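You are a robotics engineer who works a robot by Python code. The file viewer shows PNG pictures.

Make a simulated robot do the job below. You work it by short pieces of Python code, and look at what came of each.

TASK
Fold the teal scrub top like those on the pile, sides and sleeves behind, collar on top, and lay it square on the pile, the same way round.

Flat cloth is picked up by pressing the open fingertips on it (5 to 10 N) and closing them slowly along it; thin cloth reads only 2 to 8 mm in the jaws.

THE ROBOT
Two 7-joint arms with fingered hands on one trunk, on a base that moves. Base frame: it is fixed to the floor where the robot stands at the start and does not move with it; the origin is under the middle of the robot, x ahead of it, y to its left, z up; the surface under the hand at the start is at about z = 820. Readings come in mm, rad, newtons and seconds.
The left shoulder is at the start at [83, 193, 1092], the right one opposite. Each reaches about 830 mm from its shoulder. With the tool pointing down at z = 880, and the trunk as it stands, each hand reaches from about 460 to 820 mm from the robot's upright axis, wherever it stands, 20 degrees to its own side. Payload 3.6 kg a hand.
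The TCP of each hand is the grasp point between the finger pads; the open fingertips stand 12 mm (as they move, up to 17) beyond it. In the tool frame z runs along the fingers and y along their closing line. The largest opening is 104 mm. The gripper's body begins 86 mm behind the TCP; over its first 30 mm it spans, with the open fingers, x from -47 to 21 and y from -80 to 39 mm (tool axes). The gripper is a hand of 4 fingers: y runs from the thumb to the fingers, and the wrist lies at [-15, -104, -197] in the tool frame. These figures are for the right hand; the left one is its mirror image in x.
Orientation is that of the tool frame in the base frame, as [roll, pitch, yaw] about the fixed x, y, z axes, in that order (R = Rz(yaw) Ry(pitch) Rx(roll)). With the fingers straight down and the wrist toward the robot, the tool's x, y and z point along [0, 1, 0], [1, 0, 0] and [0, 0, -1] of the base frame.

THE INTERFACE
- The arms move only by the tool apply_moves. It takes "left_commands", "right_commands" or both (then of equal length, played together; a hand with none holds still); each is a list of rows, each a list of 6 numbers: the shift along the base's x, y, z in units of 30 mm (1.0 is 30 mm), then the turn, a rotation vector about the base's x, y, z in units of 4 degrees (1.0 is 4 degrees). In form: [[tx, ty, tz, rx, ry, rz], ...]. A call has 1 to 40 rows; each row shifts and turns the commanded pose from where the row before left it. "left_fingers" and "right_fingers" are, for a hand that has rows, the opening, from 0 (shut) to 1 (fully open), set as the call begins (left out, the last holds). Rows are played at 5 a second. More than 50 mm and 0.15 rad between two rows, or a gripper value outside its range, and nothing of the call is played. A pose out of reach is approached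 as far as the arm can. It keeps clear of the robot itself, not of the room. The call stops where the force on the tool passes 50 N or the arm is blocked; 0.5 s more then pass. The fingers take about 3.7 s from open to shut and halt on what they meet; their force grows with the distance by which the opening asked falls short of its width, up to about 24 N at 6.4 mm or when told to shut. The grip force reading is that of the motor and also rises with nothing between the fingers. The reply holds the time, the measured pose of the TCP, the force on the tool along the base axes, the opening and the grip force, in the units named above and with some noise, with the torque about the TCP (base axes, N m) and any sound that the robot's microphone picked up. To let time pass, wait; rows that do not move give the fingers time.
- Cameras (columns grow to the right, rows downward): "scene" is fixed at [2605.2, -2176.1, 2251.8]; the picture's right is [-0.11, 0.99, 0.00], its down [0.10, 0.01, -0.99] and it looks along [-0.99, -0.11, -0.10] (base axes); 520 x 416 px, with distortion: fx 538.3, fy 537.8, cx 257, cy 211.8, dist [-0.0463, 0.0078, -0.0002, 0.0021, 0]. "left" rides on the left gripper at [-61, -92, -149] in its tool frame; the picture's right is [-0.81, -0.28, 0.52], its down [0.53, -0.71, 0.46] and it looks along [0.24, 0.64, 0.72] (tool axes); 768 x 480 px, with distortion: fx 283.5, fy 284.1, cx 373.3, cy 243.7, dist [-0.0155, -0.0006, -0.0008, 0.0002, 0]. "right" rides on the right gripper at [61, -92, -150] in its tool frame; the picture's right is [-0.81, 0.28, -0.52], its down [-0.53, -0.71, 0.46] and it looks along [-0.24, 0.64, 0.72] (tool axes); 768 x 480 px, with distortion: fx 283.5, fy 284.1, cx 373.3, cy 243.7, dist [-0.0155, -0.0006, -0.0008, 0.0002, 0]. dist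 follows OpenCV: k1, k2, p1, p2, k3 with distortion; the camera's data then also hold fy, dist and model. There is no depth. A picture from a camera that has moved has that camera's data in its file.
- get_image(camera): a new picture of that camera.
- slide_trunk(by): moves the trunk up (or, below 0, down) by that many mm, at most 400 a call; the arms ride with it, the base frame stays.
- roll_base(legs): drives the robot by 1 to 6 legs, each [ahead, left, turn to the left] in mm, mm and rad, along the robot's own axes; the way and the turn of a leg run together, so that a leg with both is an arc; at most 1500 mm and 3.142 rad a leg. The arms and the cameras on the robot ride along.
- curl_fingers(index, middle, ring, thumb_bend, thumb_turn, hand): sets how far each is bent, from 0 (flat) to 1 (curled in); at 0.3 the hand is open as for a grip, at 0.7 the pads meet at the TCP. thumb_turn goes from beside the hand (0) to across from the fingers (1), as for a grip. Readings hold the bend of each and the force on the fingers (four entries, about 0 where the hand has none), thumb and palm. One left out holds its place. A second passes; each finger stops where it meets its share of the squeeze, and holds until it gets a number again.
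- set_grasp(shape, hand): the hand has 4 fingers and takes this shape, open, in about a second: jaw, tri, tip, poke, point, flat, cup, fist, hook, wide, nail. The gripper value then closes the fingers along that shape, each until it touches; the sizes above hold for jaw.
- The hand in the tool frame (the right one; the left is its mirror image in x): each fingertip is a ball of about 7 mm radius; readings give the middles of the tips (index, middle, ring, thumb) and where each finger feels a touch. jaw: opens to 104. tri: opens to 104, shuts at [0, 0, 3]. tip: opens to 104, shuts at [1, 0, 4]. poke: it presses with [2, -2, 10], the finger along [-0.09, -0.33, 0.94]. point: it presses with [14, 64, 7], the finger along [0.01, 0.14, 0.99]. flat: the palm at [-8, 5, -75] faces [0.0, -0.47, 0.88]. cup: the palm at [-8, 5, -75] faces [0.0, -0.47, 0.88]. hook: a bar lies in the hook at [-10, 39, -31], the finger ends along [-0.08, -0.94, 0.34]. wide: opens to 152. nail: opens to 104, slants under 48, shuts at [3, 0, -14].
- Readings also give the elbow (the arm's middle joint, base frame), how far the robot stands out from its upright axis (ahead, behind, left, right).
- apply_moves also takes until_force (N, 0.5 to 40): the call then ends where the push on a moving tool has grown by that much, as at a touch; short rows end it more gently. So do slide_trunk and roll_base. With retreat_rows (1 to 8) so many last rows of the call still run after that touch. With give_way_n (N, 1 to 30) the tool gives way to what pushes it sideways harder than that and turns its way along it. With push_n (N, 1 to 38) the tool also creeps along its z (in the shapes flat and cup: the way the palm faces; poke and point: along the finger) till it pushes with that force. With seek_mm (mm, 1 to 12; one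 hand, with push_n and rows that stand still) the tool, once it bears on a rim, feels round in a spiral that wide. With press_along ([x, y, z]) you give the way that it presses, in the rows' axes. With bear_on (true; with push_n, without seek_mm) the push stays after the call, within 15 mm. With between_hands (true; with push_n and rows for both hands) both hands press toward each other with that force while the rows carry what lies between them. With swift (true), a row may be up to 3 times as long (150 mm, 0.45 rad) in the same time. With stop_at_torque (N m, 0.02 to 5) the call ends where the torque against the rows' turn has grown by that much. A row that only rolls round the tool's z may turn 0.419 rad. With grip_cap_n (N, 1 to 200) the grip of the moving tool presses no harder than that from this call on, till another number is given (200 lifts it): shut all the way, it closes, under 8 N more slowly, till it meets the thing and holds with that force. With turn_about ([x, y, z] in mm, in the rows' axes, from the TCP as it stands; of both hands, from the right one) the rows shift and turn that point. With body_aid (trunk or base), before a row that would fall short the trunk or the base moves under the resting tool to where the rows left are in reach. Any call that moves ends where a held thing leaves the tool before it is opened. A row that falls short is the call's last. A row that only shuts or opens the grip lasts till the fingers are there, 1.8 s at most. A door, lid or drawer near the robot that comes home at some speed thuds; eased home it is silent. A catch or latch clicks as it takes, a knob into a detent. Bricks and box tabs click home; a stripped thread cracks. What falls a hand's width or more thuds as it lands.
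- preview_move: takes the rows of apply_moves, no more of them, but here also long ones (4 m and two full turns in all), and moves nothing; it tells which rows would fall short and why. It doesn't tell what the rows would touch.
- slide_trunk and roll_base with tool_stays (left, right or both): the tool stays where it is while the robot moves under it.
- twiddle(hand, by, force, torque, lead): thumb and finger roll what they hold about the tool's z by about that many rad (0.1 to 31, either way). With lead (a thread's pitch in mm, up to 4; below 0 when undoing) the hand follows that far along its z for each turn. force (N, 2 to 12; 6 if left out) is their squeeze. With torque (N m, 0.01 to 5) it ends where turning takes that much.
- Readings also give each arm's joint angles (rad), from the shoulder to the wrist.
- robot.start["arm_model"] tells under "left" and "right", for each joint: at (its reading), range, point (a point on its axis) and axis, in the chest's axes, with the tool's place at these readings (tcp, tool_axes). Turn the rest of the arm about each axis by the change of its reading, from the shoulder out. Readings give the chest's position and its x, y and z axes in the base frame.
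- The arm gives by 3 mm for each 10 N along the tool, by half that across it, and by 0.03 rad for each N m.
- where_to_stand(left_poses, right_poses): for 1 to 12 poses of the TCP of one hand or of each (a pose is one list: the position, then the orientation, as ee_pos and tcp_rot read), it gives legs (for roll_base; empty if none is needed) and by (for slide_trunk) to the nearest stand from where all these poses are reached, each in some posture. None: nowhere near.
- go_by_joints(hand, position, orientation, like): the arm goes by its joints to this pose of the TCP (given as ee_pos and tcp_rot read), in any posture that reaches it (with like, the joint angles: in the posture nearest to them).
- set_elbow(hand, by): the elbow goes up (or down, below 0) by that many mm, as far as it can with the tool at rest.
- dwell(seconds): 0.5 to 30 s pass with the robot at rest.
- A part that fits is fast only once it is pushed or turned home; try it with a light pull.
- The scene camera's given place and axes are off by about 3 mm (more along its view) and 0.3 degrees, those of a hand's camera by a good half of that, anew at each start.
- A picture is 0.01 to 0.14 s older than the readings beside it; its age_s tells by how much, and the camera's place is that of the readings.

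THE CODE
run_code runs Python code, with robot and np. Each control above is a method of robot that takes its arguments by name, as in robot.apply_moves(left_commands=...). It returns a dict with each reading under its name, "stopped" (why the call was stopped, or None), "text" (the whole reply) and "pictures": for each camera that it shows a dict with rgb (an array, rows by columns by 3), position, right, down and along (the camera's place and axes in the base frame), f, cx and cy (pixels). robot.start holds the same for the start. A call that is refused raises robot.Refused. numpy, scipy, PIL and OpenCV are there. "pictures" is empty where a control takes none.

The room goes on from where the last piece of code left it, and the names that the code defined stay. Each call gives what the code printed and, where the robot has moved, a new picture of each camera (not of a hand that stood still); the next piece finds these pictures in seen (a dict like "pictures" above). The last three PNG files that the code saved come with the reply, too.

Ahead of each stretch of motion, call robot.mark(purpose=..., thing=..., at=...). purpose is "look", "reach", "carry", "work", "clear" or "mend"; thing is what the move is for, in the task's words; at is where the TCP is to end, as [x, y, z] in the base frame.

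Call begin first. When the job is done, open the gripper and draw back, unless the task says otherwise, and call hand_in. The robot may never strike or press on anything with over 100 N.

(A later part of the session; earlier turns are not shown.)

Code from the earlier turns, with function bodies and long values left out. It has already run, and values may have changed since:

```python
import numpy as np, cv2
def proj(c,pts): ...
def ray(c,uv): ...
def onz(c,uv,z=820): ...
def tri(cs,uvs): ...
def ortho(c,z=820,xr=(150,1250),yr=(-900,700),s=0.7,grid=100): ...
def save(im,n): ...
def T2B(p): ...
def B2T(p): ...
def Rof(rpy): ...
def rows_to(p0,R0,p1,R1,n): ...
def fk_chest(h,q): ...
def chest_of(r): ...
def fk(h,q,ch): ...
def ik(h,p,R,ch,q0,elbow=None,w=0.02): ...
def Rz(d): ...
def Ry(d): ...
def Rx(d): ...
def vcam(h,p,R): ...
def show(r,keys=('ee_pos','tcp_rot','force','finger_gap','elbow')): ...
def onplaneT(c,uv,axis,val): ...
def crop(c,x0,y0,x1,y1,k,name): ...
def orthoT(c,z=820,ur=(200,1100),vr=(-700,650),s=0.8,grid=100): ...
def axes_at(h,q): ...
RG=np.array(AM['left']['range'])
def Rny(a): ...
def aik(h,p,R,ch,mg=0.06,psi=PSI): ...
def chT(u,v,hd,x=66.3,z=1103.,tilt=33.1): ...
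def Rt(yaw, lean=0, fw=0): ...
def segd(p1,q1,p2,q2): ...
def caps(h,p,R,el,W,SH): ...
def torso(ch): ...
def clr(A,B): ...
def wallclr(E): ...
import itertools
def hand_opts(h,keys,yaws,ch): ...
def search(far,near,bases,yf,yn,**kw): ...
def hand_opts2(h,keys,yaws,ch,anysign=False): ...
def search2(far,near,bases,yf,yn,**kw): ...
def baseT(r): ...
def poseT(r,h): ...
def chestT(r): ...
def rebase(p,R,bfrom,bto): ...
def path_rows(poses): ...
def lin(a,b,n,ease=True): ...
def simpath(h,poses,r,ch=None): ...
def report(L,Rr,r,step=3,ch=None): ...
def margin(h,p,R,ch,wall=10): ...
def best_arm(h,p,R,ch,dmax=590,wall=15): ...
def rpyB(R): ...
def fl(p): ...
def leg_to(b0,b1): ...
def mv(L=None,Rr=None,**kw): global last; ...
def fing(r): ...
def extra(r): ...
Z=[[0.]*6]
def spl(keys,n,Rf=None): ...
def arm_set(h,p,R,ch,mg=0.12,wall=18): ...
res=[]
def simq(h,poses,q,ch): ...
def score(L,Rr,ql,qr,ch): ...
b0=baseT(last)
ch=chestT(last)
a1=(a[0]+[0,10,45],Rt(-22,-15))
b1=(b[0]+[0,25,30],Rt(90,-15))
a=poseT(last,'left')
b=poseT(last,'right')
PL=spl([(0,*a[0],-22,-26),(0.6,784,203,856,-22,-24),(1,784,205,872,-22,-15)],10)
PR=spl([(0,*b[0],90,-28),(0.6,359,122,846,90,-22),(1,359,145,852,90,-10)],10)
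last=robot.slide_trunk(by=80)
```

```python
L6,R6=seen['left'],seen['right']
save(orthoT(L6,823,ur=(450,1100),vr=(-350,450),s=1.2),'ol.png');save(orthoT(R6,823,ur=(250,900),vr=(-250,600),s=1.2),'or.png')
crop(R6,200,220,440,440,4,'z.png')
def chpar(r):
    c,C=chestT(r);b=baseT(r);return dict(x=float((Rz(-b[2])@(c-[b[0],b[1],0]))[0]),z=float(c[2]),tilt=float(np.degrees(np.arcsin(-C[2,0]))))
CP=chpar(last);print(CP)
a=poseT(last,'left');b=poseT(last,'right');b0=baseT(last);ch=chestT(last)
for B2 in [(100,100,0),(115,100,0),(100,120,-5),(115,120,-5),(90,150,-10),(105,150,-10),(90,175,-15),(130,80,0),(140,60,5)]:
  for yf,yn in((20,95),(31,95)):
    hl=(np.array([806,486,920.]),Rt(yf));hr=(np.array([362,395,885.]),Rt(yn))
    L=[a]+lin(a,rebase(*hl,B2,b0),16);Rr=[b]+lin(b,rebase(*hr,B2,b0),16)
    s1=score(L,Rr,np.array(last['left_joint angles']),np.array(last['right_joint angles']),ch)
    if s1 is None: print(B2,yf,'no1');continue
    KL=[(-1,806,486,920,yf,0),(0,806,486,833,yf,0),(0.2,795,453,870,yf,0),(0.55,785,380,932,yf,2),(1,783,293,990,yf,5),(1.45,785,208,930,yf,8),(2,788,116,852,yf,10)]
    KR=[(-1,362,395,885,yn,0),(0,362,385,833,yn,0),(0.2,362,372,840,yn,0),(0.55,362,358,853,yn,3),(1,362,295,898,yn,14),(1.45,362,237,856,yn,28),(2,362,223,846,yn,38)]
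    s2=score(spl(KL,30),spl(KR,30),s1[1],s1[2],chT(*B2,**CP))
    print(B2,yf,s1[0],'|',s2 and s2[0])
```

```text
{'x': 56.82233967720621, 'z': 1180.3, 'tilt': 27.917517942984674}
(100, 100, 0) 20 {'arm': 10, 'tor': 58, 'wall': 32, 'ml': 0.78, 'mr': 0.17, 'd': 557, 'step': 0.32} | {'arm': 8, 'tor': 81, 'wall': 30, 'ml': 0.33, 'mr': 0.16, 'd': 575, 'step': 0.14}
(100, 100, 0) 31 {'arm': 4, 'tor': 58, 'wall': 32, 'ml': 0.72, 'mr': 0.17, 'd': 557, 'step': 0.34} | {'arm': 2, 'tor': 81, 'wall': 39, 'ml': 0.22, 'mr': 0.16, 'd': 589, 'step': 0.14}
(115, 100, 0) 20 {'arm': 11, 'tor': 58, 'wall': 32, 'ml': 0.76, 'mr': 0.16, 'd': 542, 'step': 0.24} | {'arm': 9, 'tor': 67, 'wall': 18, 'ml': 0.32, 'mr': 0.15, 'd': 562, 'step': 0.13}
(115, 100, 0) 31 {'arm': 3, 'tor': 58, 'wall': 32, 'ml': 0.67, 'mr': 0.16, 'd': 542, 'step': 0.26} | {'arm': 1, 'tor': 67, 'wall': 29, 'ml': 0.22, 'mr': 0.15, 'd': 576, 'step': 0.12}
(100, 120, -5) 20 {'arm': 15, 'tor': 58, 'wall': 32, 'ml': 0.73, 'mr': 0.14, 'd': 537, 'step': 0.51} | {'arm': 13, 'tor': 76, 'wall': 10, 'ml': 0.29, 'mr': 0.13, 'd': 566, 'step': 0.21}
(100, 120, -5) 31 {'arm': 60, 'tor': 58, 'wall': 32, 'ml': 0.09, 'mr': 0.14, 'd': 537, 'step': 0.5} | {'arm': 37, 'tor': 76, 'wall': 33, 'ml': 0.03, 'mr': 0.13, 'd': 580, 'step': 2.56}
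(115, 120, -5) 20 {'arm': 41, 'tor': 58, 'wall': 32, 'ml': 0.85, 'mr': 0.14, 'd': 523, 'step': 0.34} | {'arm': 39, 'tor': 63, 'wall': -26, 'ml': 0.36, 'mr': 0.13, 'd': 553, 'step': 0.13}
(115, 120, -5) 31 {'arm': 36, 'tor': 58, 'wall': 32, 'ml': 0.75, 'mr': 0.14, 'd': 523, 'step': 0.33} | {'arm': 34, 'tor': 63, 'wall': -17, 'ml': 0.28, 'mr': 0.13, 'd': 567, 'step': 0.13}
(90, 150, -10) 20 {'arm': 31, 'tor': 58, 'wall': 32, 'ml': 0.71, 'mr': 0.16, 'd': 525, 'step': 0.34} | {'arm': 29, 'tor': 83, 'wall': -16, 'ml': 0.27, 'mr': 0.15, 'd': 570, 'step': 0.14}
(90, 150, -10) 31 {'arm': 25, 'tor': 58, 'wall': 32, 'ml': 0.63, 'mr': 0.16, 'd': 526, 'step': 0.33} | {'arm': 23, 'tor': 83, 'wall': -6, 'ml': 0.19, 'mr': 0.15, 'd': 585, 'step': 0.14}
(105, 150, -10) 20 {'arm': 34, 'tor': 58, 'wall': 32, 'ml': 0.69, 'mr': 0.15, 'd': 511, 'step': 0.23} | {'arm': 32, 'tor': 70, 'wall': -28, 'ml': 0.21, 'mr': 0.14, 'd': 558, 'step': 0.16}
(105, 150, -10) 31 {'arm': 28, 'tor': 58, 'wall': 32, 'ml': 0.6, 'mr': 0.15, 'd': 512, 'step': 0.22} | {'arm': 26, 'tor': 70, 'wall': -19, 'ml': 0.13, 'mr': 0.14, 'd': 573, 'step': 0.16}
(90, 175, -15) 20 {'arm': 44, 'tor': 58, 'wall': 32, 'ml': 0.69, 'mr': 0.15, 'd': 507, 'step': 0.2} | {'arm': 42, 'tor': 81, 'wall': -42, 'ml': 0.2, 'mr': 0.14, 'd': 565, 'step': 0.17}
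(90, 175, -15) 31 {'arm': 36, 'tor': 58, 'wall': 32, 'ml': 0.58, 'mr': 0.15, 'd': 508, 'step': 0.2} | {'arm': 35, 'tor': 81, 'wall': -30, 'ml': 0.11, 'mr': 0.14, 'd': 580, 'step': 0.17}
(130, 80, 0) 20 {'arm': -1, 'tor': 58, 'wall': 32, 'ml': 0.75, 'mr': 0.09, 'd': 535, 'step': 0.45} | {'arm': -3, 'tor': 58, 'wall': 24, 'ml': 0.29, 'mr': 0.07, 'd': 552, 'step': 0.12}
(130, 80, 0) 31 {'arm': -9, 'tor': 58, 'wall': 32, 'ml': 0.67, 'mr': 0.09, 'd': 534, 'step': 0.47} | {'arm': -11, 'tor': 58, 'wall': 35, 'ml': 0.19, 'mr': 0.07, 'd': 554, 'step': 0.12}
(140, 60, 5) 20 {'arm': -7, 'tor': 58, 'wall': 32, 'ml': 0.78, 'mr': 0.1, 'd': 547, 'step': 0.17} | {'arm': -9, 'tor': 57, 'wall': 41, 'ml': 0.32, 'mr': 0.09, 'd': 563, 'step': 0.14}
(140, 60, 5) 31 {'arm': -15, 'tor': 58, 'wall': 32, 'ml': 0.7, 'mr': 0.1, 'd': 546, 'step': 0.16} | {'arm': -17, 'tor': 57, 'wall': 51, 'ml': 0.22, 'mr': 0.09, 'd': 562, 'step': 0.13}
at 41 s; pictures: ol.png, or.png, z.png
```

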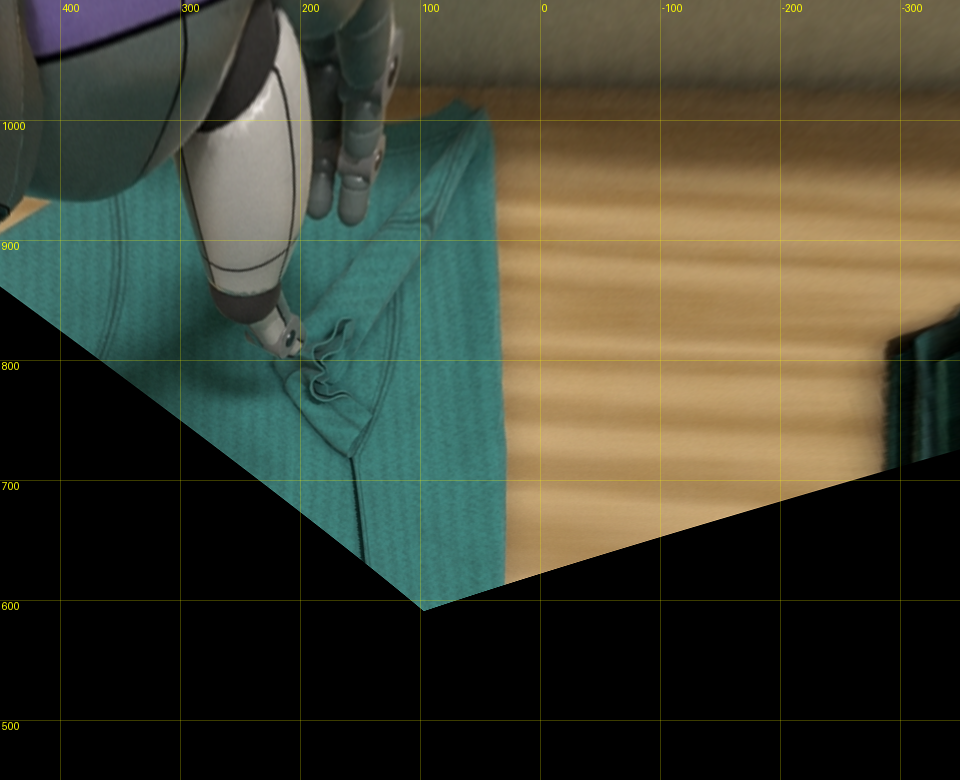

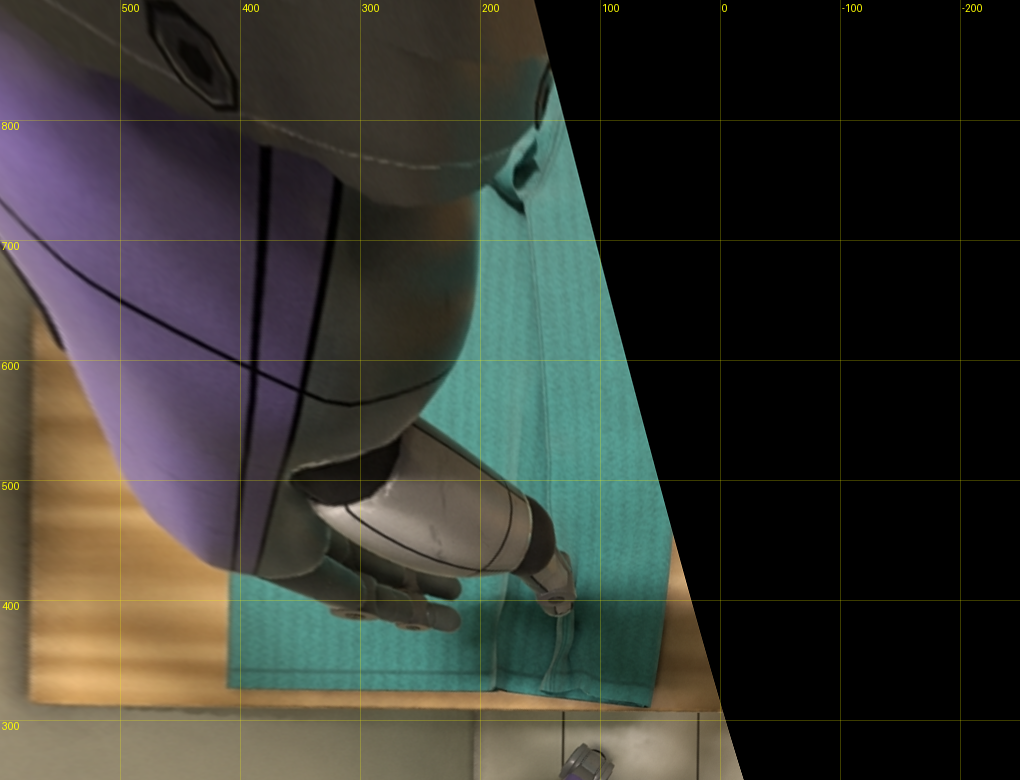

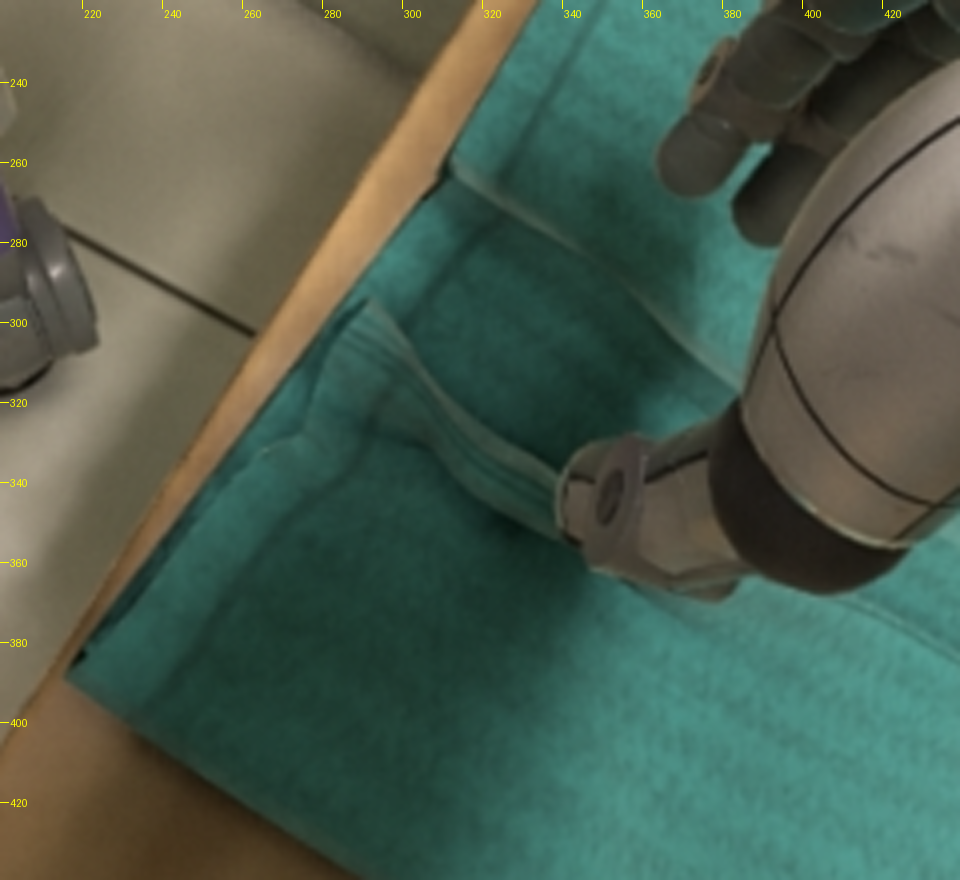

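```python
def clrw(A,B): return min((round(segd(a[0],a[1],b[0],b[1])-a[2]-b[2]),i,j) for i,a in enumerate(A) for j,b in enumerate(B))
for B2 in [(110,110,-3),(110,130,-6),(100,150,-10)]:
    ch2=chT(*B2,**CP);print(B2)
    pl,Rl=np.array([806,486,833.]),Rt(28);pr,Rr_=np.array([362,395,833.]),Rt(95)
    Q,E,W,SH=aik('left',pl,Rl,ch2,mg=0.05,psi=np.radians(np.arange(-180,180,10.)))
    Q2,E2,W2,SH2=aik('right',pr,Rr_,ch2,mg=0.05,psi=np.radians(np.arange(-180,180,10.)))
    k=Q2[:,5]<0;Q2=Q2[k];E2=E2[k]
    for q,e in zip(Q2,E2): print('  R',q.round(2),e.round())
    j=np.argmax(np.minimum(Q2-RG[:,0],RG[:,1]-Q2).min(1))
    for q,e in zip(Q,E):
        if q[5]<0 and q[0]>1 and e[2]>1050: print('  L',q.round(1),e.round(),'wall',round(wallclr(e)),clrw(caps('left',pl,Rl,e,W,SH),caps('right',pr,Rr_,E2[j],W2,SH2)))
```

```text
(110, 110, -3)
  R [ 1.95 -0.35 -1.95  1.62  1.14 -0.64  0.49] [ 462.   31. 1128.]
  R [ 1.82 -0.31 -1.87  1.62  1.09 -0.75  0.4 ] [ 459.   20. 1096.]
  R [ 1.7  -0.28 -1.78  1.62  1.03 -0.87  0.31] [ 452.   12. 1063.]
  R [ 1.58 -0.26 -1.68  1.62  0.97 -0.98  0.22] [ 439.    8. 1032.]
  R [ 1.45 -0.25 -1.59  1.62  0.9  -1.08  0.13] [ 422.    6. 1002.]
  R [ 1.32 -0.25 -1.5   1.62  0.83 -1.18  0.04] [400.   8. 975.]
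  R [ 1.2  -0.27 -1.4   1.62  0.75 -1.28 -0.06] [375.  14. 952.]
  R [ 1.08 -0.29 -1.31  1.62  0.66 -1.36 -0.16] [348.  22. 933.]
  R [ 0.95 -0.33 -1.23  1.62  0.56 -1.44 -0.27] [318.  33. 920.]
  L [ 1.7  0.8 -1.4  1.   0.9 -0.9  1. ] [ 428.  494. 1097.] wall 4 (55, 0, 1)
  L [ 1.8  0.8 -1.7  1.   1.  -0.8  1.1] [ 434.  493. 1118.] wall 5 (60, 0, 1)
  L [ 2.   0.8 -1.9  1.   1.1 -0.8  1.1] [ 440.  490. 1137.] wall 8 (64, 0, 1)
  L [ 2.1  0.8 -2.2  1.   1.2 -0.7  1.2] [ 448.  482. 1156.] wall 16 (68, 0, 1)
  L [ 2.1  0.7 -2.4  1.   1.3 -0.6  1.2] [ 455.  472. 1172.] wall 26 (70, 0, 1)
  L [ 2.2  0.   2.5  1.  -1.8 -0.3 -0.6] [ 507.  310. 1187.] wall 188 (41, 0, 1)
  L [ 2.1 -0.   2.3  1.  -1.7 -0.4 -0.6] [ 508.  295. 1172.] wall 203 (32, 0, 1)
  L [ 2.1 -0.1  2.1  1.  -1.5 -0.5 -0.6] [ 507.  282. 1156.] wall 216 (21, 0, 1)
  L [ 2.  -0.1  2.   1.  -1.4 -0.6 -0.6] [ 505.  272. 1137.] wall 226 (10, 0, 1)
  L [ 1.9 -0.1  1.8  1.  -1.3 -0.7 -0.6] [ 501.  265. 1118.] wall 233 (-2, 0, 1)
  L [ 1.8 -0.2  1.7  1.  -1.1 -0.8 -0.5] [ 497.  262. 1097.] wall 236 (-17, 0, 1)
  L [ 1.7 -0.2  1.5  1.  -1.  -0.8 -0.4] [ 491.  262. 1077.] wall 236 (-32, 0, 1)
  L [ 1.7 -0.1  1.3  1.  -0.9 -0.9 -0.4] [ 485.  266. 1057.] wall 232 (-48, 0, 1)
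  L [ 1.5  0.8 -1.   1.   0.7 -1.   0.8] [ 420.  484. 1057.] wall 14 (39, 0, 1)
  L [ 1.6  0.8 -1.2  1.   0.8 -1.   0.9] [ 424.  490. 1077.] wall 8 (48, 0, 1)
(110, 130, -6)
  R [ 1.95 -0.34 -1.96  1.67  1.13 -0.63  0.47] [ 458.   30. 1129.]
  R [ 1.83 -0.3  -1.87  1.67  1.09 -0.75  0.38] [ 455.   19. 1096.]
  R [ 1.7  -0.27 -1.78  1.67  1.04 -0.87  0.29] [ 447.   11. 1062.]
  R [ 1.57 -0.24 -1.69  1.67  0.98 -0.98  0.2 ] [ 433.    7. 1030.]
  R [ 1.45 -0.24 -1.6   1.67  0.92 -1.09  0.11] [ 415.    6. 1000.]
  R [ 1.32 -0.24 -1.51  1.67  0.84 -1.19  0.02] [393.   9. 972.]
  R [ 1.19 -0.25 -1.42  1.67  0.76 -1.29 -0.08] [368.  15. 949.]
  R [ 1.06 -0.27 -1.33  1.67  0.68 -1.38 -0.18] [340.  25. 929.]
  R [ 0.94 -0.31 -1.24  1.67  0.58 -1.46 -0.29] [311.  37. 915.]
  L [ 1.7  0.9 -1.4  1.1  0.9 -1.   1.1] [ 433.  515. 1097.] wall -17 (64, 0, 1)
  L [ 1.8  0.9 -1.7  1.1  1.  -0.9  1.1] [ 439.  515. 1120.] wall -17 (70, 0, 1)
  L [ 2.   0.9 -1.9  1.1  1.1 -0.8  1.2] [ 446.  511. 1142.] wall -13 (74, 0, 1)
  L [ 2.1  0.8 -2.2  1.1  1.2 -0.7  1.3] [ 454.  502. 1162.] wall -4 (78, 0, 1)
  L [ 2.2  0.8 -2.4  1.1  1.3 -0.6  1.3] [ 463.  491. 1181.] wall 7 (79, 0, 1)
  L [ 2.2  0.   2.5  1.1 -1.7 -0.3 -0.7] [ 516.  309. 1197.] wall 189 (47, 0, 1)
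  L [ 2.2 -0.   2.3  1.1 -1.5 -0.4 -0.7] [ 517.  292. 1181.] wall 206 (38, 0, 1)
  L [ 2.1 -0.1  2.2  1.1 -1.4 -0.5 -0.7] [ 515.  277. 1162.] wall 221 (26, 0, 1)
  L [ 2.  -0.1  2.   1.1 -1.3 -0.6 -0.7] [ 513.  266. 1142.] wall 232 (13, 0, 1)
  L [ 1.9 -0.2  1.8  1.1 -1.2 -0.7 -0.6] [ 508.  259. 1120.] wall 239 (0, 0, 1)
  L [ 1.8 -0.2  1.7  1.1 -1.1 -0.8 -0.5] [ 503.  255. 1097.] wall 243 (-14, 0, 1)
  L [ 1.7 -0.2  1.5  1.1 -1.  -0.9 -0.5] [ 497.  256. 1075.] wall 242 (-31, 0, 1)
  L [ 1.6 -0.2  1.3  1.1 -0.9 -0.9 -0.4] [ 489.  260. 1053.] wall 238 (-48, 0, 1)
  L [ 1.4  0.8 -0.9  1.1  0.6 -1.1  0.9] [ 423.  504. 1053.] wall -6 (49, 0, 2)
  L [ 1.6  0.9 -1.2  1.1  0.8 -1.   1. ] [ 427.  512. 1075.] wall -14 (57, 0, 1)
(100, 150, -10)
  R [ 1.95 -0.34 -1.96  1.67  1.2  -0.61  0.37] [ 440.   25. 1129.]
  R [ 1.83 -0.3  -1.87  1.67  1.15 -0.74  0.28] [ 437.   15. 1096.]
  R [ 1.7  -0.26 -1.79  1.67  1.09 -0.86  0.2 ] [ 428.    7. 1062.]
  R [ 1.57 -0.24 -1.69  1.67  1.03 -0.98  0.12] [ 414.    4. 1030.]
  R [ 1.45 -0.23 -1.6   1.67  0.96 -1.09  0.03] [396.   4. 999.]
  R [ 1.32 -0.24 -1.51  1.67  0.89 -1.19 -0.05] [374.   9. 972.]
  R [ 1.19 -0.25 -1.42  1.67  0.81 -1.3  -0.15] [349.  17. 948.]
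  R [ 1.06 -0.27 -1.33  1.67  0.72 -1.39 -0.25] [322.  28. 929.]
  R [ 0.94 -0.31 -1.24  1.67  0.62 -1.47 -0.35] [293.  43. 915.]
  L [ 1.7  1.  -1.4  1.2  0.8 -1.   1.1] [ 436.  528. 1097.] wall -30 (72, 0, 1)
  L [ 1.8  1.  -1.7  1.2  0.9 -0.9  1.2] [ 442.  527. 1120.] wall -29 (77, 0, 1)
  L [ 2.   0.9 -1.9  1.2  1.  -0.8  1.3] [ 450.  522. 1143.] wall -24 (81, 0, 1)
  L [ 2.1  0.9 -2.2  1.2  1.1 -0.7  1.3] [ 458.  514. 1165.] wall -16 (83, 0, 1)
  L [ 2.2  0.8 -2.4  1.2  1.2 -0.6  1.4] [ 467.  501. 1184.] wall -3 (85, 0, 1)
  L [ 2.2  0.1  2.5  1.2 -1.7 -0.3 -0.7] [ 518.  311. 1200.] wall 187 (50, 0, 1)
  L [ 2.2 -0.   2.3  1.2 -1.5 -0.4 -0.7] [ 518.  293. 1184.] wall 205 (40, 0, 1)
  L [ 2.1 -0.1  2.2  1.2 -1.4 -0.5 -0.7] [ 516.  278. 1165.] wall 220 (28, 0, 1)
  L [ 2.  -0.1  2.   1.2 -1.3 -0.6 -0.7] [ 513.  267. 1143.] wall 231 (14, 0, 1)
  L [ 1.9 -0.1  1.8  1.2 -1.2 -0.7 -0.6] [ 509.  259. 1120.] wall 239 (0, 0, 1)
  L [ 1.8 -0.2  1.7  1.2 -1.1 -0.8 -0.5] [ 503.  256. 1097.] wall 242 (-15, 0, 1)
  L [ 1.7 -0.2  1.5  1.2 -1.  -0.9 -0.5] [ 496.  256. 1074.] wall 242 (-31, 0, 1)
  L [ 1.6 -0.1  1.4  1.2 -0.9 -0.9 -0.4] [ 489.  261. 1051.] wall 237 (-49, 0, 1)
  L [ 1.4  0.9 -0.9  1.2  0.6 -1.1  0.9] [ 426.  516. 1051.] wall -18 (57, 0, 2)
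  L [ 1.5  0.9 -1.1  1.2  0.7 -1.1  1. ] [ 430.  524. 1074.] wall -26 (65, 0, 1)
at 41 s; pictures: none, as the robot has not moved
```

```python
B2=np.array([105,98,-1.]);yf,yn=28,95
hl=(np.array([806,482,920.]),Rt(yf));hr=(np.array([362,390,872.]),Rt(yn))
hl0=rebase(*hl,B2,b0);hr0=rebase(*hr,B2,b0);print(hl0[0],hr0[0])
PL=[a]+lin(a,hl0,16);PR=[b]+lin(b,hr0,16)
report(PL,PR,last,2)
s1=score(PL,PR,np.array(last['left_joint angles']),np.array(last['right_joint angles']),ch);print(s1)
KL=[(-1,806,482,920,yf,0),(0,806,486,833,yf,0),(0.2,795,453,870,yf,0),(0.55,785,380,932,yf,2),(1,783,293,990,yf,5),(1.45,785,208,930,yf,8),(2,788,116,852,yf,10)]
KR=[(-1,362,390,872,yn,0),(0,362,385,833,yn,0),(0.2,362,372,840,yn,0),(0.55,362,358,853,yn,3),(1,362,295,898,yn,14),(1.45,362,237,856,yn,28),(2,362,223,846,yn,38)]
print(score(spl(KL,30),spl(KR,30),s1[1],s1[2],chT(*B2,**CP)))
print(robot.preview_move(left_commands=path_rows(PL),right_commands=path_rows(PR))['text'])
```

```text
[851.44572633  -2.48550262 920.        ] [446.33904991 201.20195581 872.        ]
0 L el [ 458.  467. 1185.] [ 1.   1.6 -0.7  1.6  1.6 -0.6  0.4] R el [ 270. -181. 1064.] [ 1.7 -0.2 -1.4  1.9  1.4 -1.4 -0.3] clr 91
2 L el [ 468.  458. 1165.] [ 1.   1.6 -0.6  1.6  1.4 -0.7  0.5] R el [ 270. -180. 1062.] [ 1.7 -0.2 -1.4  1.9  1.4 -1.4 -0.2] clr 94
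4 L el [ 482.  440. 1137.] [ 1.1  1.4 -0.7  1.6  1.3 -0.8  0.6] R el [ 269. -178. 1059.] [ 1.7 -0.2 -1.4  1.9  1.3 -1.4 -0.2] clr 94
6 L el [ 499.  411. 1111.] [ 1.2  1.3 -0.7  1.6  1.1 -1.   0.7] R el [ 269. -175. 1054.] [ 1.7 -0.2 -1.5  1.8  1.3 -1.3 -0.1] clr 94
8 L el [ 516.  373. 1090.] [ 1.3  1.2 -0.7  1.5  1.  -1.1  0.7] R el [ 268. -169. 1046.] [ 1.6 -0.2 -1.5  1.8  1.2 -1.3 -0.1] clr 86
10 L el [ 530.  332. 1080.] [ 1.4  1.  -0.7  1.4  0.8 -1.2  0.7] R el [ 265. -161. 1035.] [ 1.6 -0.2 -1.5  1.8  1.1 -1.2  0. ] clr 70
12 L el [ 540.  292. 1077.] [ 1.5  0.9 -0.8  1.3  0.8 -1.2  0.7] R el [ 263. -153. 1025.] [ 1.5 -0.2 -1.5  1.7  1.  -1.2  0.1] clr 52
14 L el [ 545.  258. 1079.] [ 1.6  0.8 -0.8  1.2  0.7 -1.2  0.7] R el [ 262. -147. 1019.] [ 1.5 -0.2 -1.5  1.7  1.  -1.2  0.1] clr 36
16 L el [ 546.  232. 1080.] [ 1.6  0.7 -0.8  1.1  0.7 -1.2  0.7] R el [ 262. -143. 1018.] [ 1.5 -0.2 -1.5  1.7  0.9 -1.2  0.2] clr 24
({'arm': 13, 'tor': 58, 'wall': 32, 'ml': 0.71, 'mr': 0.16, 'd': 548, 'step': 0.21}, array([ 1.55168988,  0.66303226, -0.68462454,  1.05441206,  0.55470109,
       -1.28690403,  0.65036869]), array([ 1.58475441, -0.23853579, -1.5646042 ,  1.6746646 ,  0.98793401,
       -1.09723362,  0.22025649]))
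({'arm': 11, 'tor': 76, 'wall': 35, 'ml': 0.27, 'mr': 0.15, 'd': 576, 'step': 0.13}, array([ 1.60775159, -0.08978146, -1.06225784,  0.79213202,  0.14012513,
       -1.50207584,  1.21918713]), array([ 1.39912255,  0.63556521, -1.77180472,  2.16164457,  0.76263572,
       -0.11016081, -0.02758511]))
every row is in reach
left fingertips at the last pose, as now bent (base frame): [[850.0, -226.0, 917.0], [858.0, -211.0, 917.0], [865.0, -195.0, 921.0], [797.0, -195.0, 919.0]]
right fingertips at the last pose, as now bent (base frame): [[499.0, 112.0, 869.0], [510.0, 99.0, 869.0], [522.0, 87.0, 873.0], [458.0, 66.0, 870.0]]
at 41 s; pictures: scene
```

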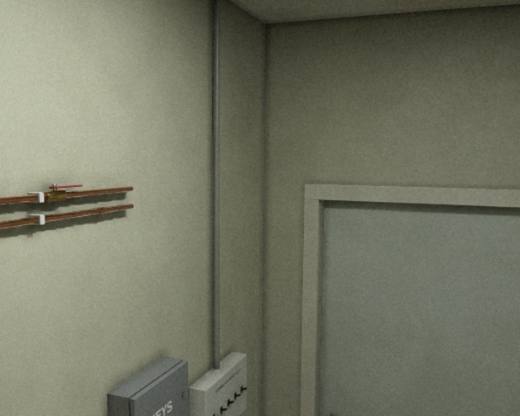

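```python
robot.mark(purpose='reach',thing='left sleeve and hem corner of the scrub top',at=fl(T2B(hl[0])))
mv(PL,PR,left_fingers=0.38,right_fingers=0.43);show(last)
el=rebase(B2T(last['left_elbow']),np.eye(3),baseT(last),B2)[0];print('elbow after roll',el)
if el[1]<485:
    last=robot.roll_base(legs=[leg_to(baseT(last),B2)]);show(last);print(baseT(last))
```

```text
t 45.0 stopped None
left T [851.2  -2.4 921.9] elbT [ 545.  230. 1076.] {'tcp_rot': [-3.142, -0.003, 1.145], 'force': [-0.2, -0.1, 0.1], 'finger_gap': 39.5, 'gripper_force': 0.0, 'joint angles': [1.599, 0.7, -0.796, 1.058, 0.625, -1.265, 0.693]}
right T [445.8 201.  873. ] elbT [ 269. -150. 1035.] {'tcp_rot': [3.14, -0.002, 2.318], 'force': [-0.4, 0.0, 0.2], 'finger_gap': 44.2, 'gripper_force': 0.1, 'joint angles': [1.585, -0.237, -1.559, 1.677, 0.991, -1.101, 0.216]}
[93.6, 112.7, -0.932] [740.0, 260.0, 460.0, 260.0] [130.5, 69.1, 1179.5] [-404.0, 132.0]
elbow after roll [ 421.41005808  473.29684937 1076.        ]
t 47.3 stopped None
left T [805.9 476.7 922.1] elbT [ 422.  469. 1076.] {'tcp_rot': [3.14, -0.002, 1.814], 'force': [0.1, -0.1, 0.2], 'finger_gap': 39.5, 'gripper_force': 0.1, 'joint angles': [1.597, 0.7, -0.796, 1.061, 0.625, -1.265, 0.695]}
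right T [362.2 385.1 873. ] elbT [ 442.   -0. 1035.] {'tcp_rot': [3.14, 0.0, 2.986], 'force': [-0.2, 0.7, 0.1], 'finger_gap': 44.2, 'gripper_force': 0.1, 'joint angles': [1.587, -0.237, -1.56, 1.677, 0.991, -1.101, 0.216]}
[130.7, 66.0, -0.264] [740.0, 260.0, 460.0, 260.0] [180.3, 54.3, 1179.5] [-403.0, 133.0]
[110.85080631  95.65870969  -1.12608579]
at 47 s; pictures: scene, right, left
```

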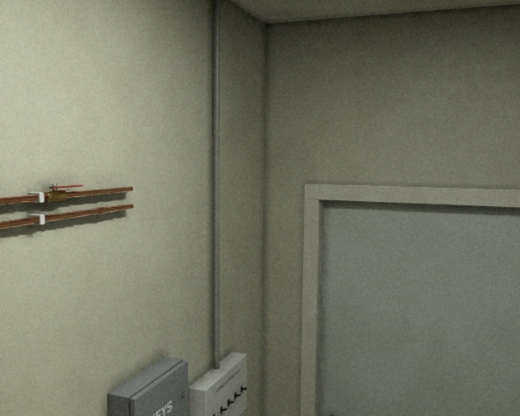

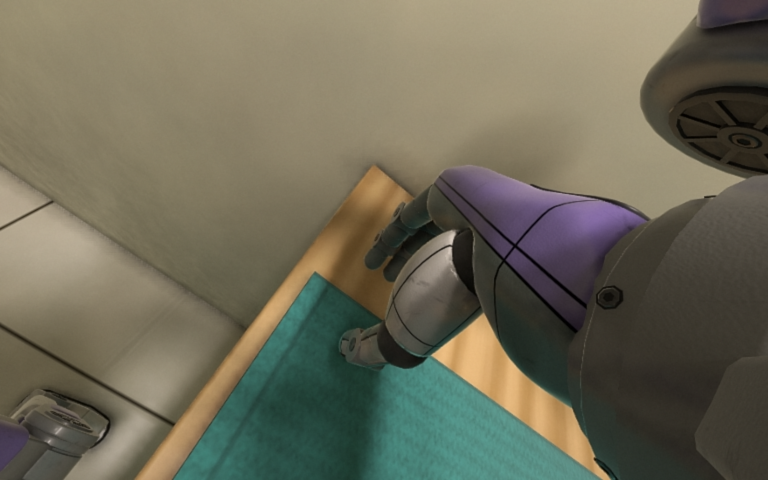

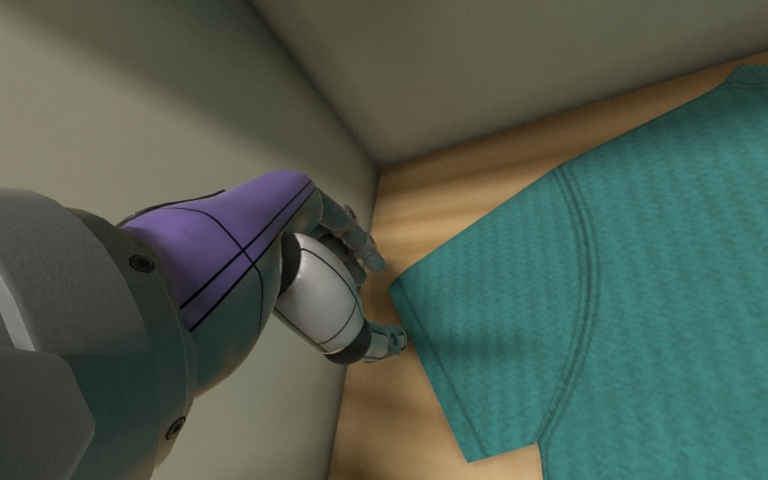

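```python
L7,R7=seen['left'],seen['right']
print('cuff',onplaneT(L7,[(388,289),(468,462),(538,442),(556,167),(742,65),(380,168),(330,478)],2,822).round())
print('hem',onplaneT(R7,[(315,272),(597,478),(176,478),(374,165)],2,822).round())
save(orthoT(L7,822,ur=(550,1100),vr=(0,650),s=1.2),'ol.png')
```

```text
cuff [[ 852.  530.  822.]
 [ 718.  448.  822.]
 [ 738.  402.  822.]
 [ 962.  362.  822.]
 [1022.  223.  822.]
 [1035.  567.  822.]
 [ 681.  566.  822.]]
hem [[328. 409. 822.]
 [690. 399. 822.]
 [326. 269. 822.]
 [316. 574. 822.]]
at 47 s; pictures: ol.png
```

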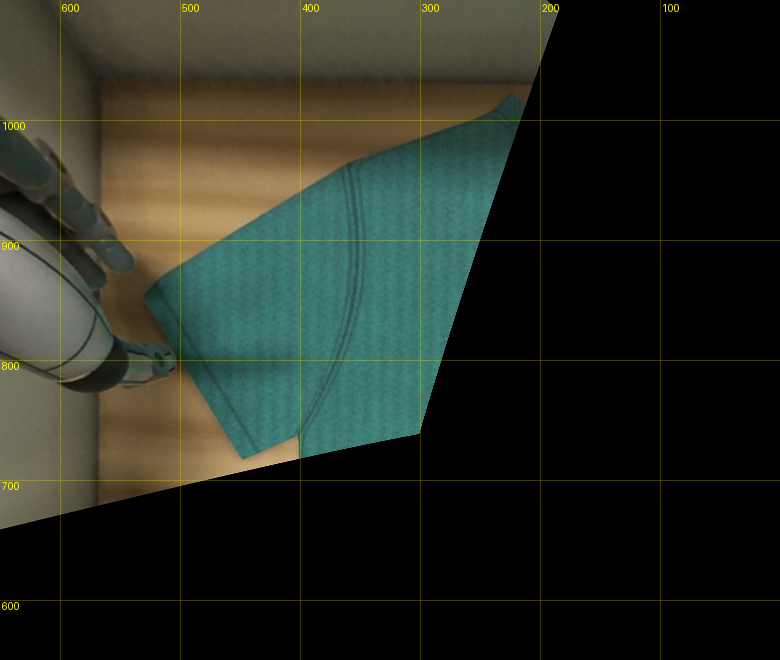

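```python
a=poseT(last,'left');b=poseT(last,'right')
gl=(np.array([808,480,837.5]),Rt(30));gr=(np.array([364,392.5,837.5]),Rt(93,-0.7))
DL=[a]+lin(a,gl,9);DR=[b]+lin(b,gr,9)
def leftfold(pl,pr):
    KL=[(0,*pl,30,0),(0.2,797,448,868,30,0),(0.55,790,378,930,28,3),(1,788,292,988,26,7),(1.45,789,208,928,22,11),(2,791,116,856,18,15)]
    KR=[(0,*pr,93,-0.7),(0.2,364,370,838,93,0),(0.55,364,356,852,93,3),(1,364,294,897,93,14),(1.45,364,238,858,93,28),(2,364,224,846,93,36)]
    return spl(KL,32),spl(KR,32)
FL,FR=leftfold((808,480,833.5),(364,372.5,833.5))
report(DL+FL,DR+FR,last,4)
print(robot.preview_move(left_commands=path_rows(DL+FL[::2]),right_commands=path_rows(DR+FR[::2]))['text'])
```

```text
0 L el [ 421.  469. 1077.] [ 1.6  0.7 -0.8  1.1  0.6 -1.3  0.7] R el [ 442.   -0. 1036.] [ 1.6 -0.2 -1.6  1.7  1.  -1.1  0.2] clr 22
4 L el [ 420.  463. 1062.] [ 1.5  0.7 -0.8  1.   0.6 -1.2  0.7] R el [ 438.    2. 1030.] [ 1.6 -0.2 -1.6  1.6  1.  -1.1  0.2] clr 19
8 L el [ 420.  452. 1047.] [ 1.5  0.6 -0.8  0.9  0.6 -1.1  0.7] R el [ 433.    6. 1024.] [ 1.5 -0.3 -1.6  1.6  0.9 -1.   0.2] clr 13
12 L el [ 415.  457. 1044.] [ 1.5  0.7 -0.8  1.1  0.5 -1.2  0.8] R el [ 437.  -15. 1018.] [ 1.5 -0.2 -1.6  1.7  0.9 -1.1  0.3] clr 34
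16 L el [ 420.  456. 1053.] [ 1.5  0.7 -0.8  1.2  0.5 -1.4  0.9] R el [ 440.  -26. 1018.] [ 1.5 -0.2 -1.6  1.7  0.9 -1.   0.3] clr 41
20 L el [ 438.  440. 1067.] [ 1.6  0.6 -0.9  1.3  0.5 -1.5  0.9] R el [ 445.  -50. 1018.] [ 1.5 -0.1 -1.6  1.8  0.9 -1.   0.3] clr 47
24 L el [ 458.  414. 1085.] [ 1.7  0.5 -0.9  1.3  0.5 -1.7  1. ] R el [ 449. -103. 1018.] [ 1.5  0.1 -1.5  2.1  0.9 -1.   0.3] clr 57
28 L el [ 470.  382. 1085.] [ 1.7  0.4 -1.   1.3  0.4 -1.7  1. ] R el [ 432. -166. 1004.] [ 1.5  0.3 -1.5  2.2  0.8 -0.8  0.3] clr 78
32 L el [ 474.  347. 1068.] [ 1.7  0.3 -1.   1.2  0.3 -1.7  1. ] R el [ 397. -226.  990.] [ 1.4  0.5 -1.6  2.2  0.7 -0.6  0.1] clr 106
36 L el [ 475.  308. 1058.] [ 1.6  0.2 -1.1  1.1  0.3 -1.6  1. ] R el [ 385. -248.  993.] [ 1.4  0.6 -1.7  2.2  0.7 -0.4  0.1] clr 104
40 L el [ 473.  265. 1054.] [ 1.6  0.  -1.1  0.9  0.2 -1.5  1.1] R el [ 380. -259.  997.] [ 1.4  0.6 -1.7  2.2  0.7 -0.2  0.1] clr 92
42 L el [ 470.  239. 1055.] [ 1.6 -0.1 -1.2  0.8  0.2 -1.5  1.1] R el [ 377. -261.  995.] [ 1.4  0.6 -1.7  2.2  0.7 -0.2  0. ] clr 83
every row is in reach
left fingertips at the last pose, as now bent (base frame): [[824.0, -82.0, 853.0], [821.0, -65.0, 857.0], [821.0, -50.0, 865.0], [768.0, -79.0, 851.0]]
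right fingertips at the last pose, as now bent (base frame): [[407.0, 157.0, 860.0], [423.0, 152.0, 860.0], [439.0, 147.0, 864.0], [404.0, 106.0, 825.0]]
at 47 s; pictures: scene
```

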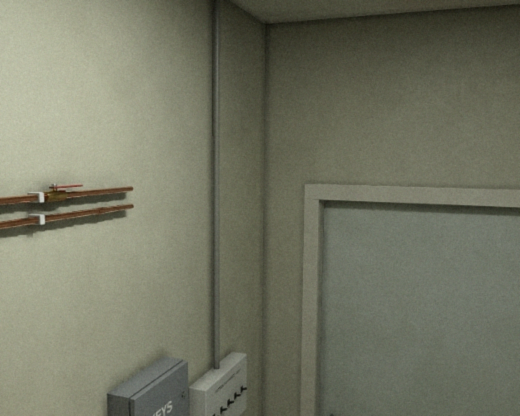

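```python
robot.mark(purpose='reach',thing='left sleeve and hem corner of the scrub top',at=fl(T2B(gl[0])))
last=robot.set_elbow(hand='left',by=45);show(last)
a=poseT(last,'left');b=poseT(last,'right')
mv([a]+lin(a,gl,9),[b]+lin(b,gr,9));show(last)
last=robot.apply_moves(left_commands=Z*5,right_commands=Z*5,push_n=7);show(last);fing(last)
```

```text
t 48.5 stopped None
left T [805.8 477.5 921.8] elbT [ 421.  486. 1116.] {'tcp_rot': [3.14, -0.002, 1.815], 'force': [0.1, -0.1, -0.1], 'finger_gap': 39.5, 'gripper_force': 0.0, 'joint angles': [1.792, 0.791, -1.236, 1.061, 0.871, -1.14, 0.84]}
right T [362.3 385.3 872.9] elbT [ 442.   -0. 1035.] {'tcp_rot': [3.14, 0.0, 2.988], 'force': [-0.3, 0.4, 0.0], 'finger_gap': 44.2, 'gripper_force': 0.0, 'joint angles': [1.585, -0.237, -1.56, 1.677, 0.991, -1.1, 0.215]}
[130.7, 66.0, -0.264] [740.0, 260.0, 480.0, 260.0] [180.6, 54.5, 1179.6] [-403.0, 133.0]
t 50.7 stopped None
left T [807.8 479.7 837.8] elbT [ 426.  467. 1084.] {'tcp_rot': [-3.14, -0.002, 1.848], 'force': [0.0, -0.1, 0.0], 'finger_gap': 39.5, 'gripper_force': 0.1, 'joint angles': [1.674, 0.714, -1.271, 0.911, 0.82, -0.972, 0.901]}
right T [363.5 392.3 837.4] elbT [ 431.    5. 1019.] {'tcp_rot': [-3.135, 0.0, 2.95], 'force': [0.2, 0.3, 0.2], 'finger_gap': 44.2, 'gripper_force': 0.0, 'joint angles': [1.524, -0.253, -1.616, 1.604, 0.92, -1.052, 0.227]}
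[130.8, 66.0, -0.264] [740.0, 260.0, 460.0, 260.0] [180.6, 54.5, 1180.1] [-403.0, 133.0]
t 52.2 stopped None
left T [808.5 479.7 833.5] elbT [ 426.  465. 1081.] {'tcp_rot': [3.138, 0.002, 1.848], 'force': [-0.9, 0.6, 7.1], 'finger_gap': 38.5, 'gripper_force': 0.1, 'joint angles': [1.665, 0.703, -1.269, 0.894, 0.815, -0.956, 0.902]}
right T [363.3 392.5 832.6] elbT [ 429.    6. 1017.] {'tcp_rot': [-3.131, 0.002, 2.951], 'force': [1.1, -0.5, 6.6], 'finger_gap': 45.5, 'gripper_force': 0.0, 'joint angles': [1.515, -0.257, -1.621, 1.59, 0.916, -1.045, 0.218]}
[130.8, 66.0, -0.264] [740.0, 260.0, 460.0, 260.0] [179.6, 54.2, 1180.2] [-403.0, 133.0]
left ff [0.1, 0.0, 0.0, 0.1, 0.0, 0.0] tips [[-5.9, 26.3, 3.5], [10.7, 26.3, 3.5], [28.7, 26.8, 0.6], [0.1, -27.5, 2.7]] bend [0.55, 0.55, 0.55, 0.54, 1.0]
right ff [0.0, 0.5, 0.1, 0.0, 0.1, 0.0] tips [[6.2, 30.3, 2.5], [-10.6, 29.2, 3.0], [-27.9, 30.4, 0.6], [-1.1, -31.1, 3.3]] bend [0.53, 0.53, 0.53, 0.52, 1.0]
at 52 s; pictures: scene, right, left
```

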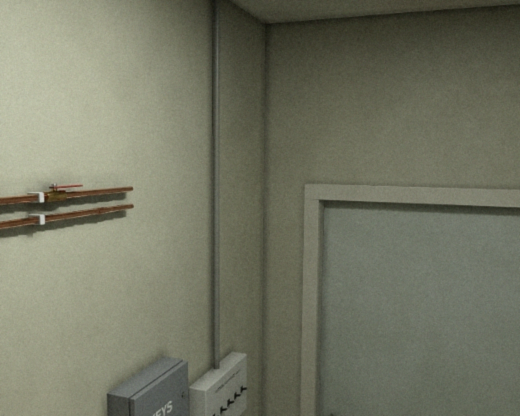

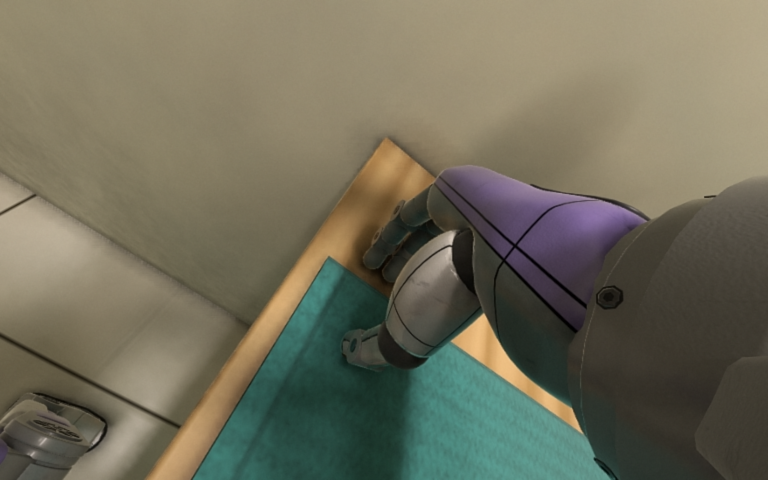

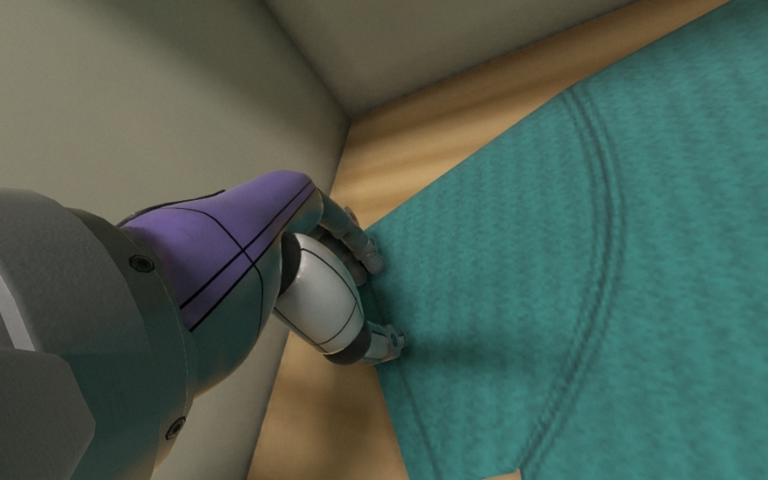

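```python
a=poseT(last,'left');b=poseT(last,'right')
robot.mark(purpose='work',thing='pinch left sleeve and hem corner',at=fl(T2B(a[0])))
PR=[b]+lin(b,(b[0]+[0,-20,0],b[1]),8,False)
last=robot.apply_moves(left_commands=Z*13,right_commands=path_rows(PR)+Z*5,push_n=7,left_fingers=0,right_fingers=0);show(last)
a=poseT(last,'left');b=poseT(last,'right')
PL,PR=leftfold(a[0],b[0]);PL[0]=a;PR[0]=b
robot.mark(purpose='work',thing='fold the left side and sleeve of the scrub top over',at=fl(T2B(PL[-1][0])))
mv(PL[:17],PR[:17]);show(last)
```

```text
t 54.9 stopped None
left T [808.5 479.5 833.7] elbT [ 427.  464. 1081.] {'tcp_rot': [3.14, 0.002, 1.848], 'force': [-1.6, -0.2, 6.8], 'finger_gap': 0.0, 'gripper_force': 24.3, 'joint angles': [1.667, 0.703, -1.269, 0.89, 0.819, -0.956, 0.897]}
right T [363.6 372.9 832.8] elbT [ 434.  -13. 1014.] {'tcp_rot': [-3.135, 0.002, 2.951], 'force': [1.1, -0.5, 6.9], 'finger_gap': 0.0, 'gripper_force': 23.9, 'joint angles': [1.515, -0.192, -1.621, 1.674, 0.904, -1.054, 0.236]}
[130.7, 66.0, -0.264] [730.0, 260.0, 460.0, 260.0] [179.5, 54.1, 1180.2] [-403.0, 133.0]
t 58.9 stopped None
left T [787.8 292.2 984.1] elbT [ 467.  418. 1134.] {'tcp_rot': [3.089, -0.106, 1.786], 'force': [0.0, 0.0, -0.1], 'finger_gap': 0.0, 'gripper_force': 24.3, 'joint angles': [1.899, 0.536, -1.283, 1.34, 0.698, -1.573, 1.15]}
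right T [364.3 293.5 893.6] elbT [ 439. -132. 1003.] {'tcp_rot': [2.906, 0.014, 2.944], 'force': [0.1, 0.1, 0.3], 'finger_gap': 0.0, 'gripper_force': 23.8, 'joint angles': [1.489, 0.188, -1.508, 2.149, 0.831, -0.97, 0.276]}
[130.7, 66.0, -0.264] [720.0, 260.0, 400.0, 290.0] [180.7, 54.5, 1179.7] [-403.0, 133.0]
at 59 s; pictures: scene, right, left
```

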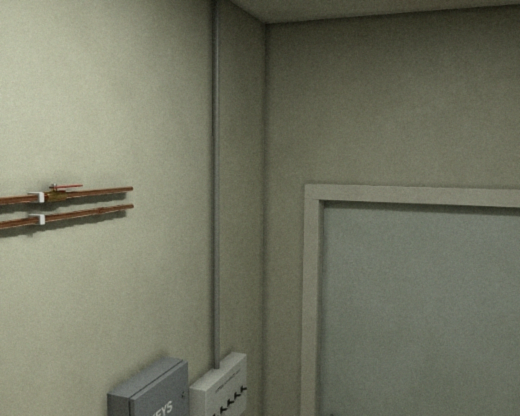

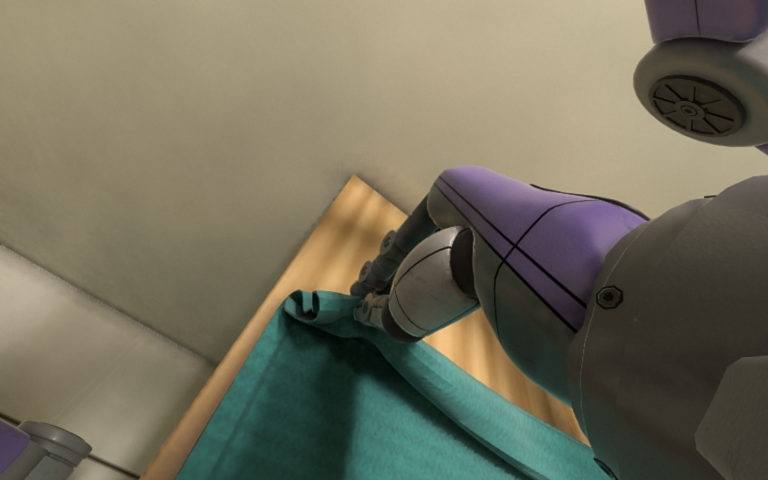

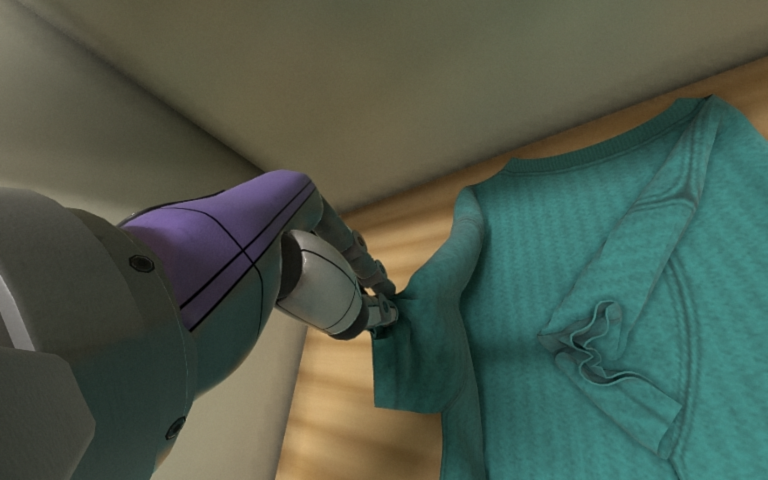

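```python
L8,R8=seen['left'],seen['right']
mv(PL[16:],PR[16:]);show(last)
L9=robot.get_image(camera='left');R9=robot.get_image(camera='right');print(L9.keys())
```

```text
t 63.2 stopped None
left T [790.9 116.3 852.4] elbT [ 482.  246. 1083.] {'tcp_rot': [3.064, -0.245, 1.654], 'force': [0.1, 0.0, 0.6], 'finger_gap': 0.0, 'gripper_force': 24.3, 'joint angles': [1.765, -0.024, -1.47, 0.815, 0.517, -1.403, 1.213]}
right T [364.2 223.7 843.1] elbT [ 368. -262.  986.] {'tcp_rot': [2.518, 0.03, 2.935], 'force': [-0.2, 0.2, 1.2], 'finger_gap': 0.0, 'gripper_force': 23.8, 'joint angles': [1.316, 0.634, -1.67, 2.175, 0.824, -0.222, -0.089]}
[130.7, 66.0, -0.264] [720.0, 260.0, 260.0, 420.0] [180.5, 54.4, 1179.6] [-403.0, 133.0]
dict_keys(['stopped', 'text', 'taken', 'pictures'])
at 64 s; pictures: scene, right, left
```

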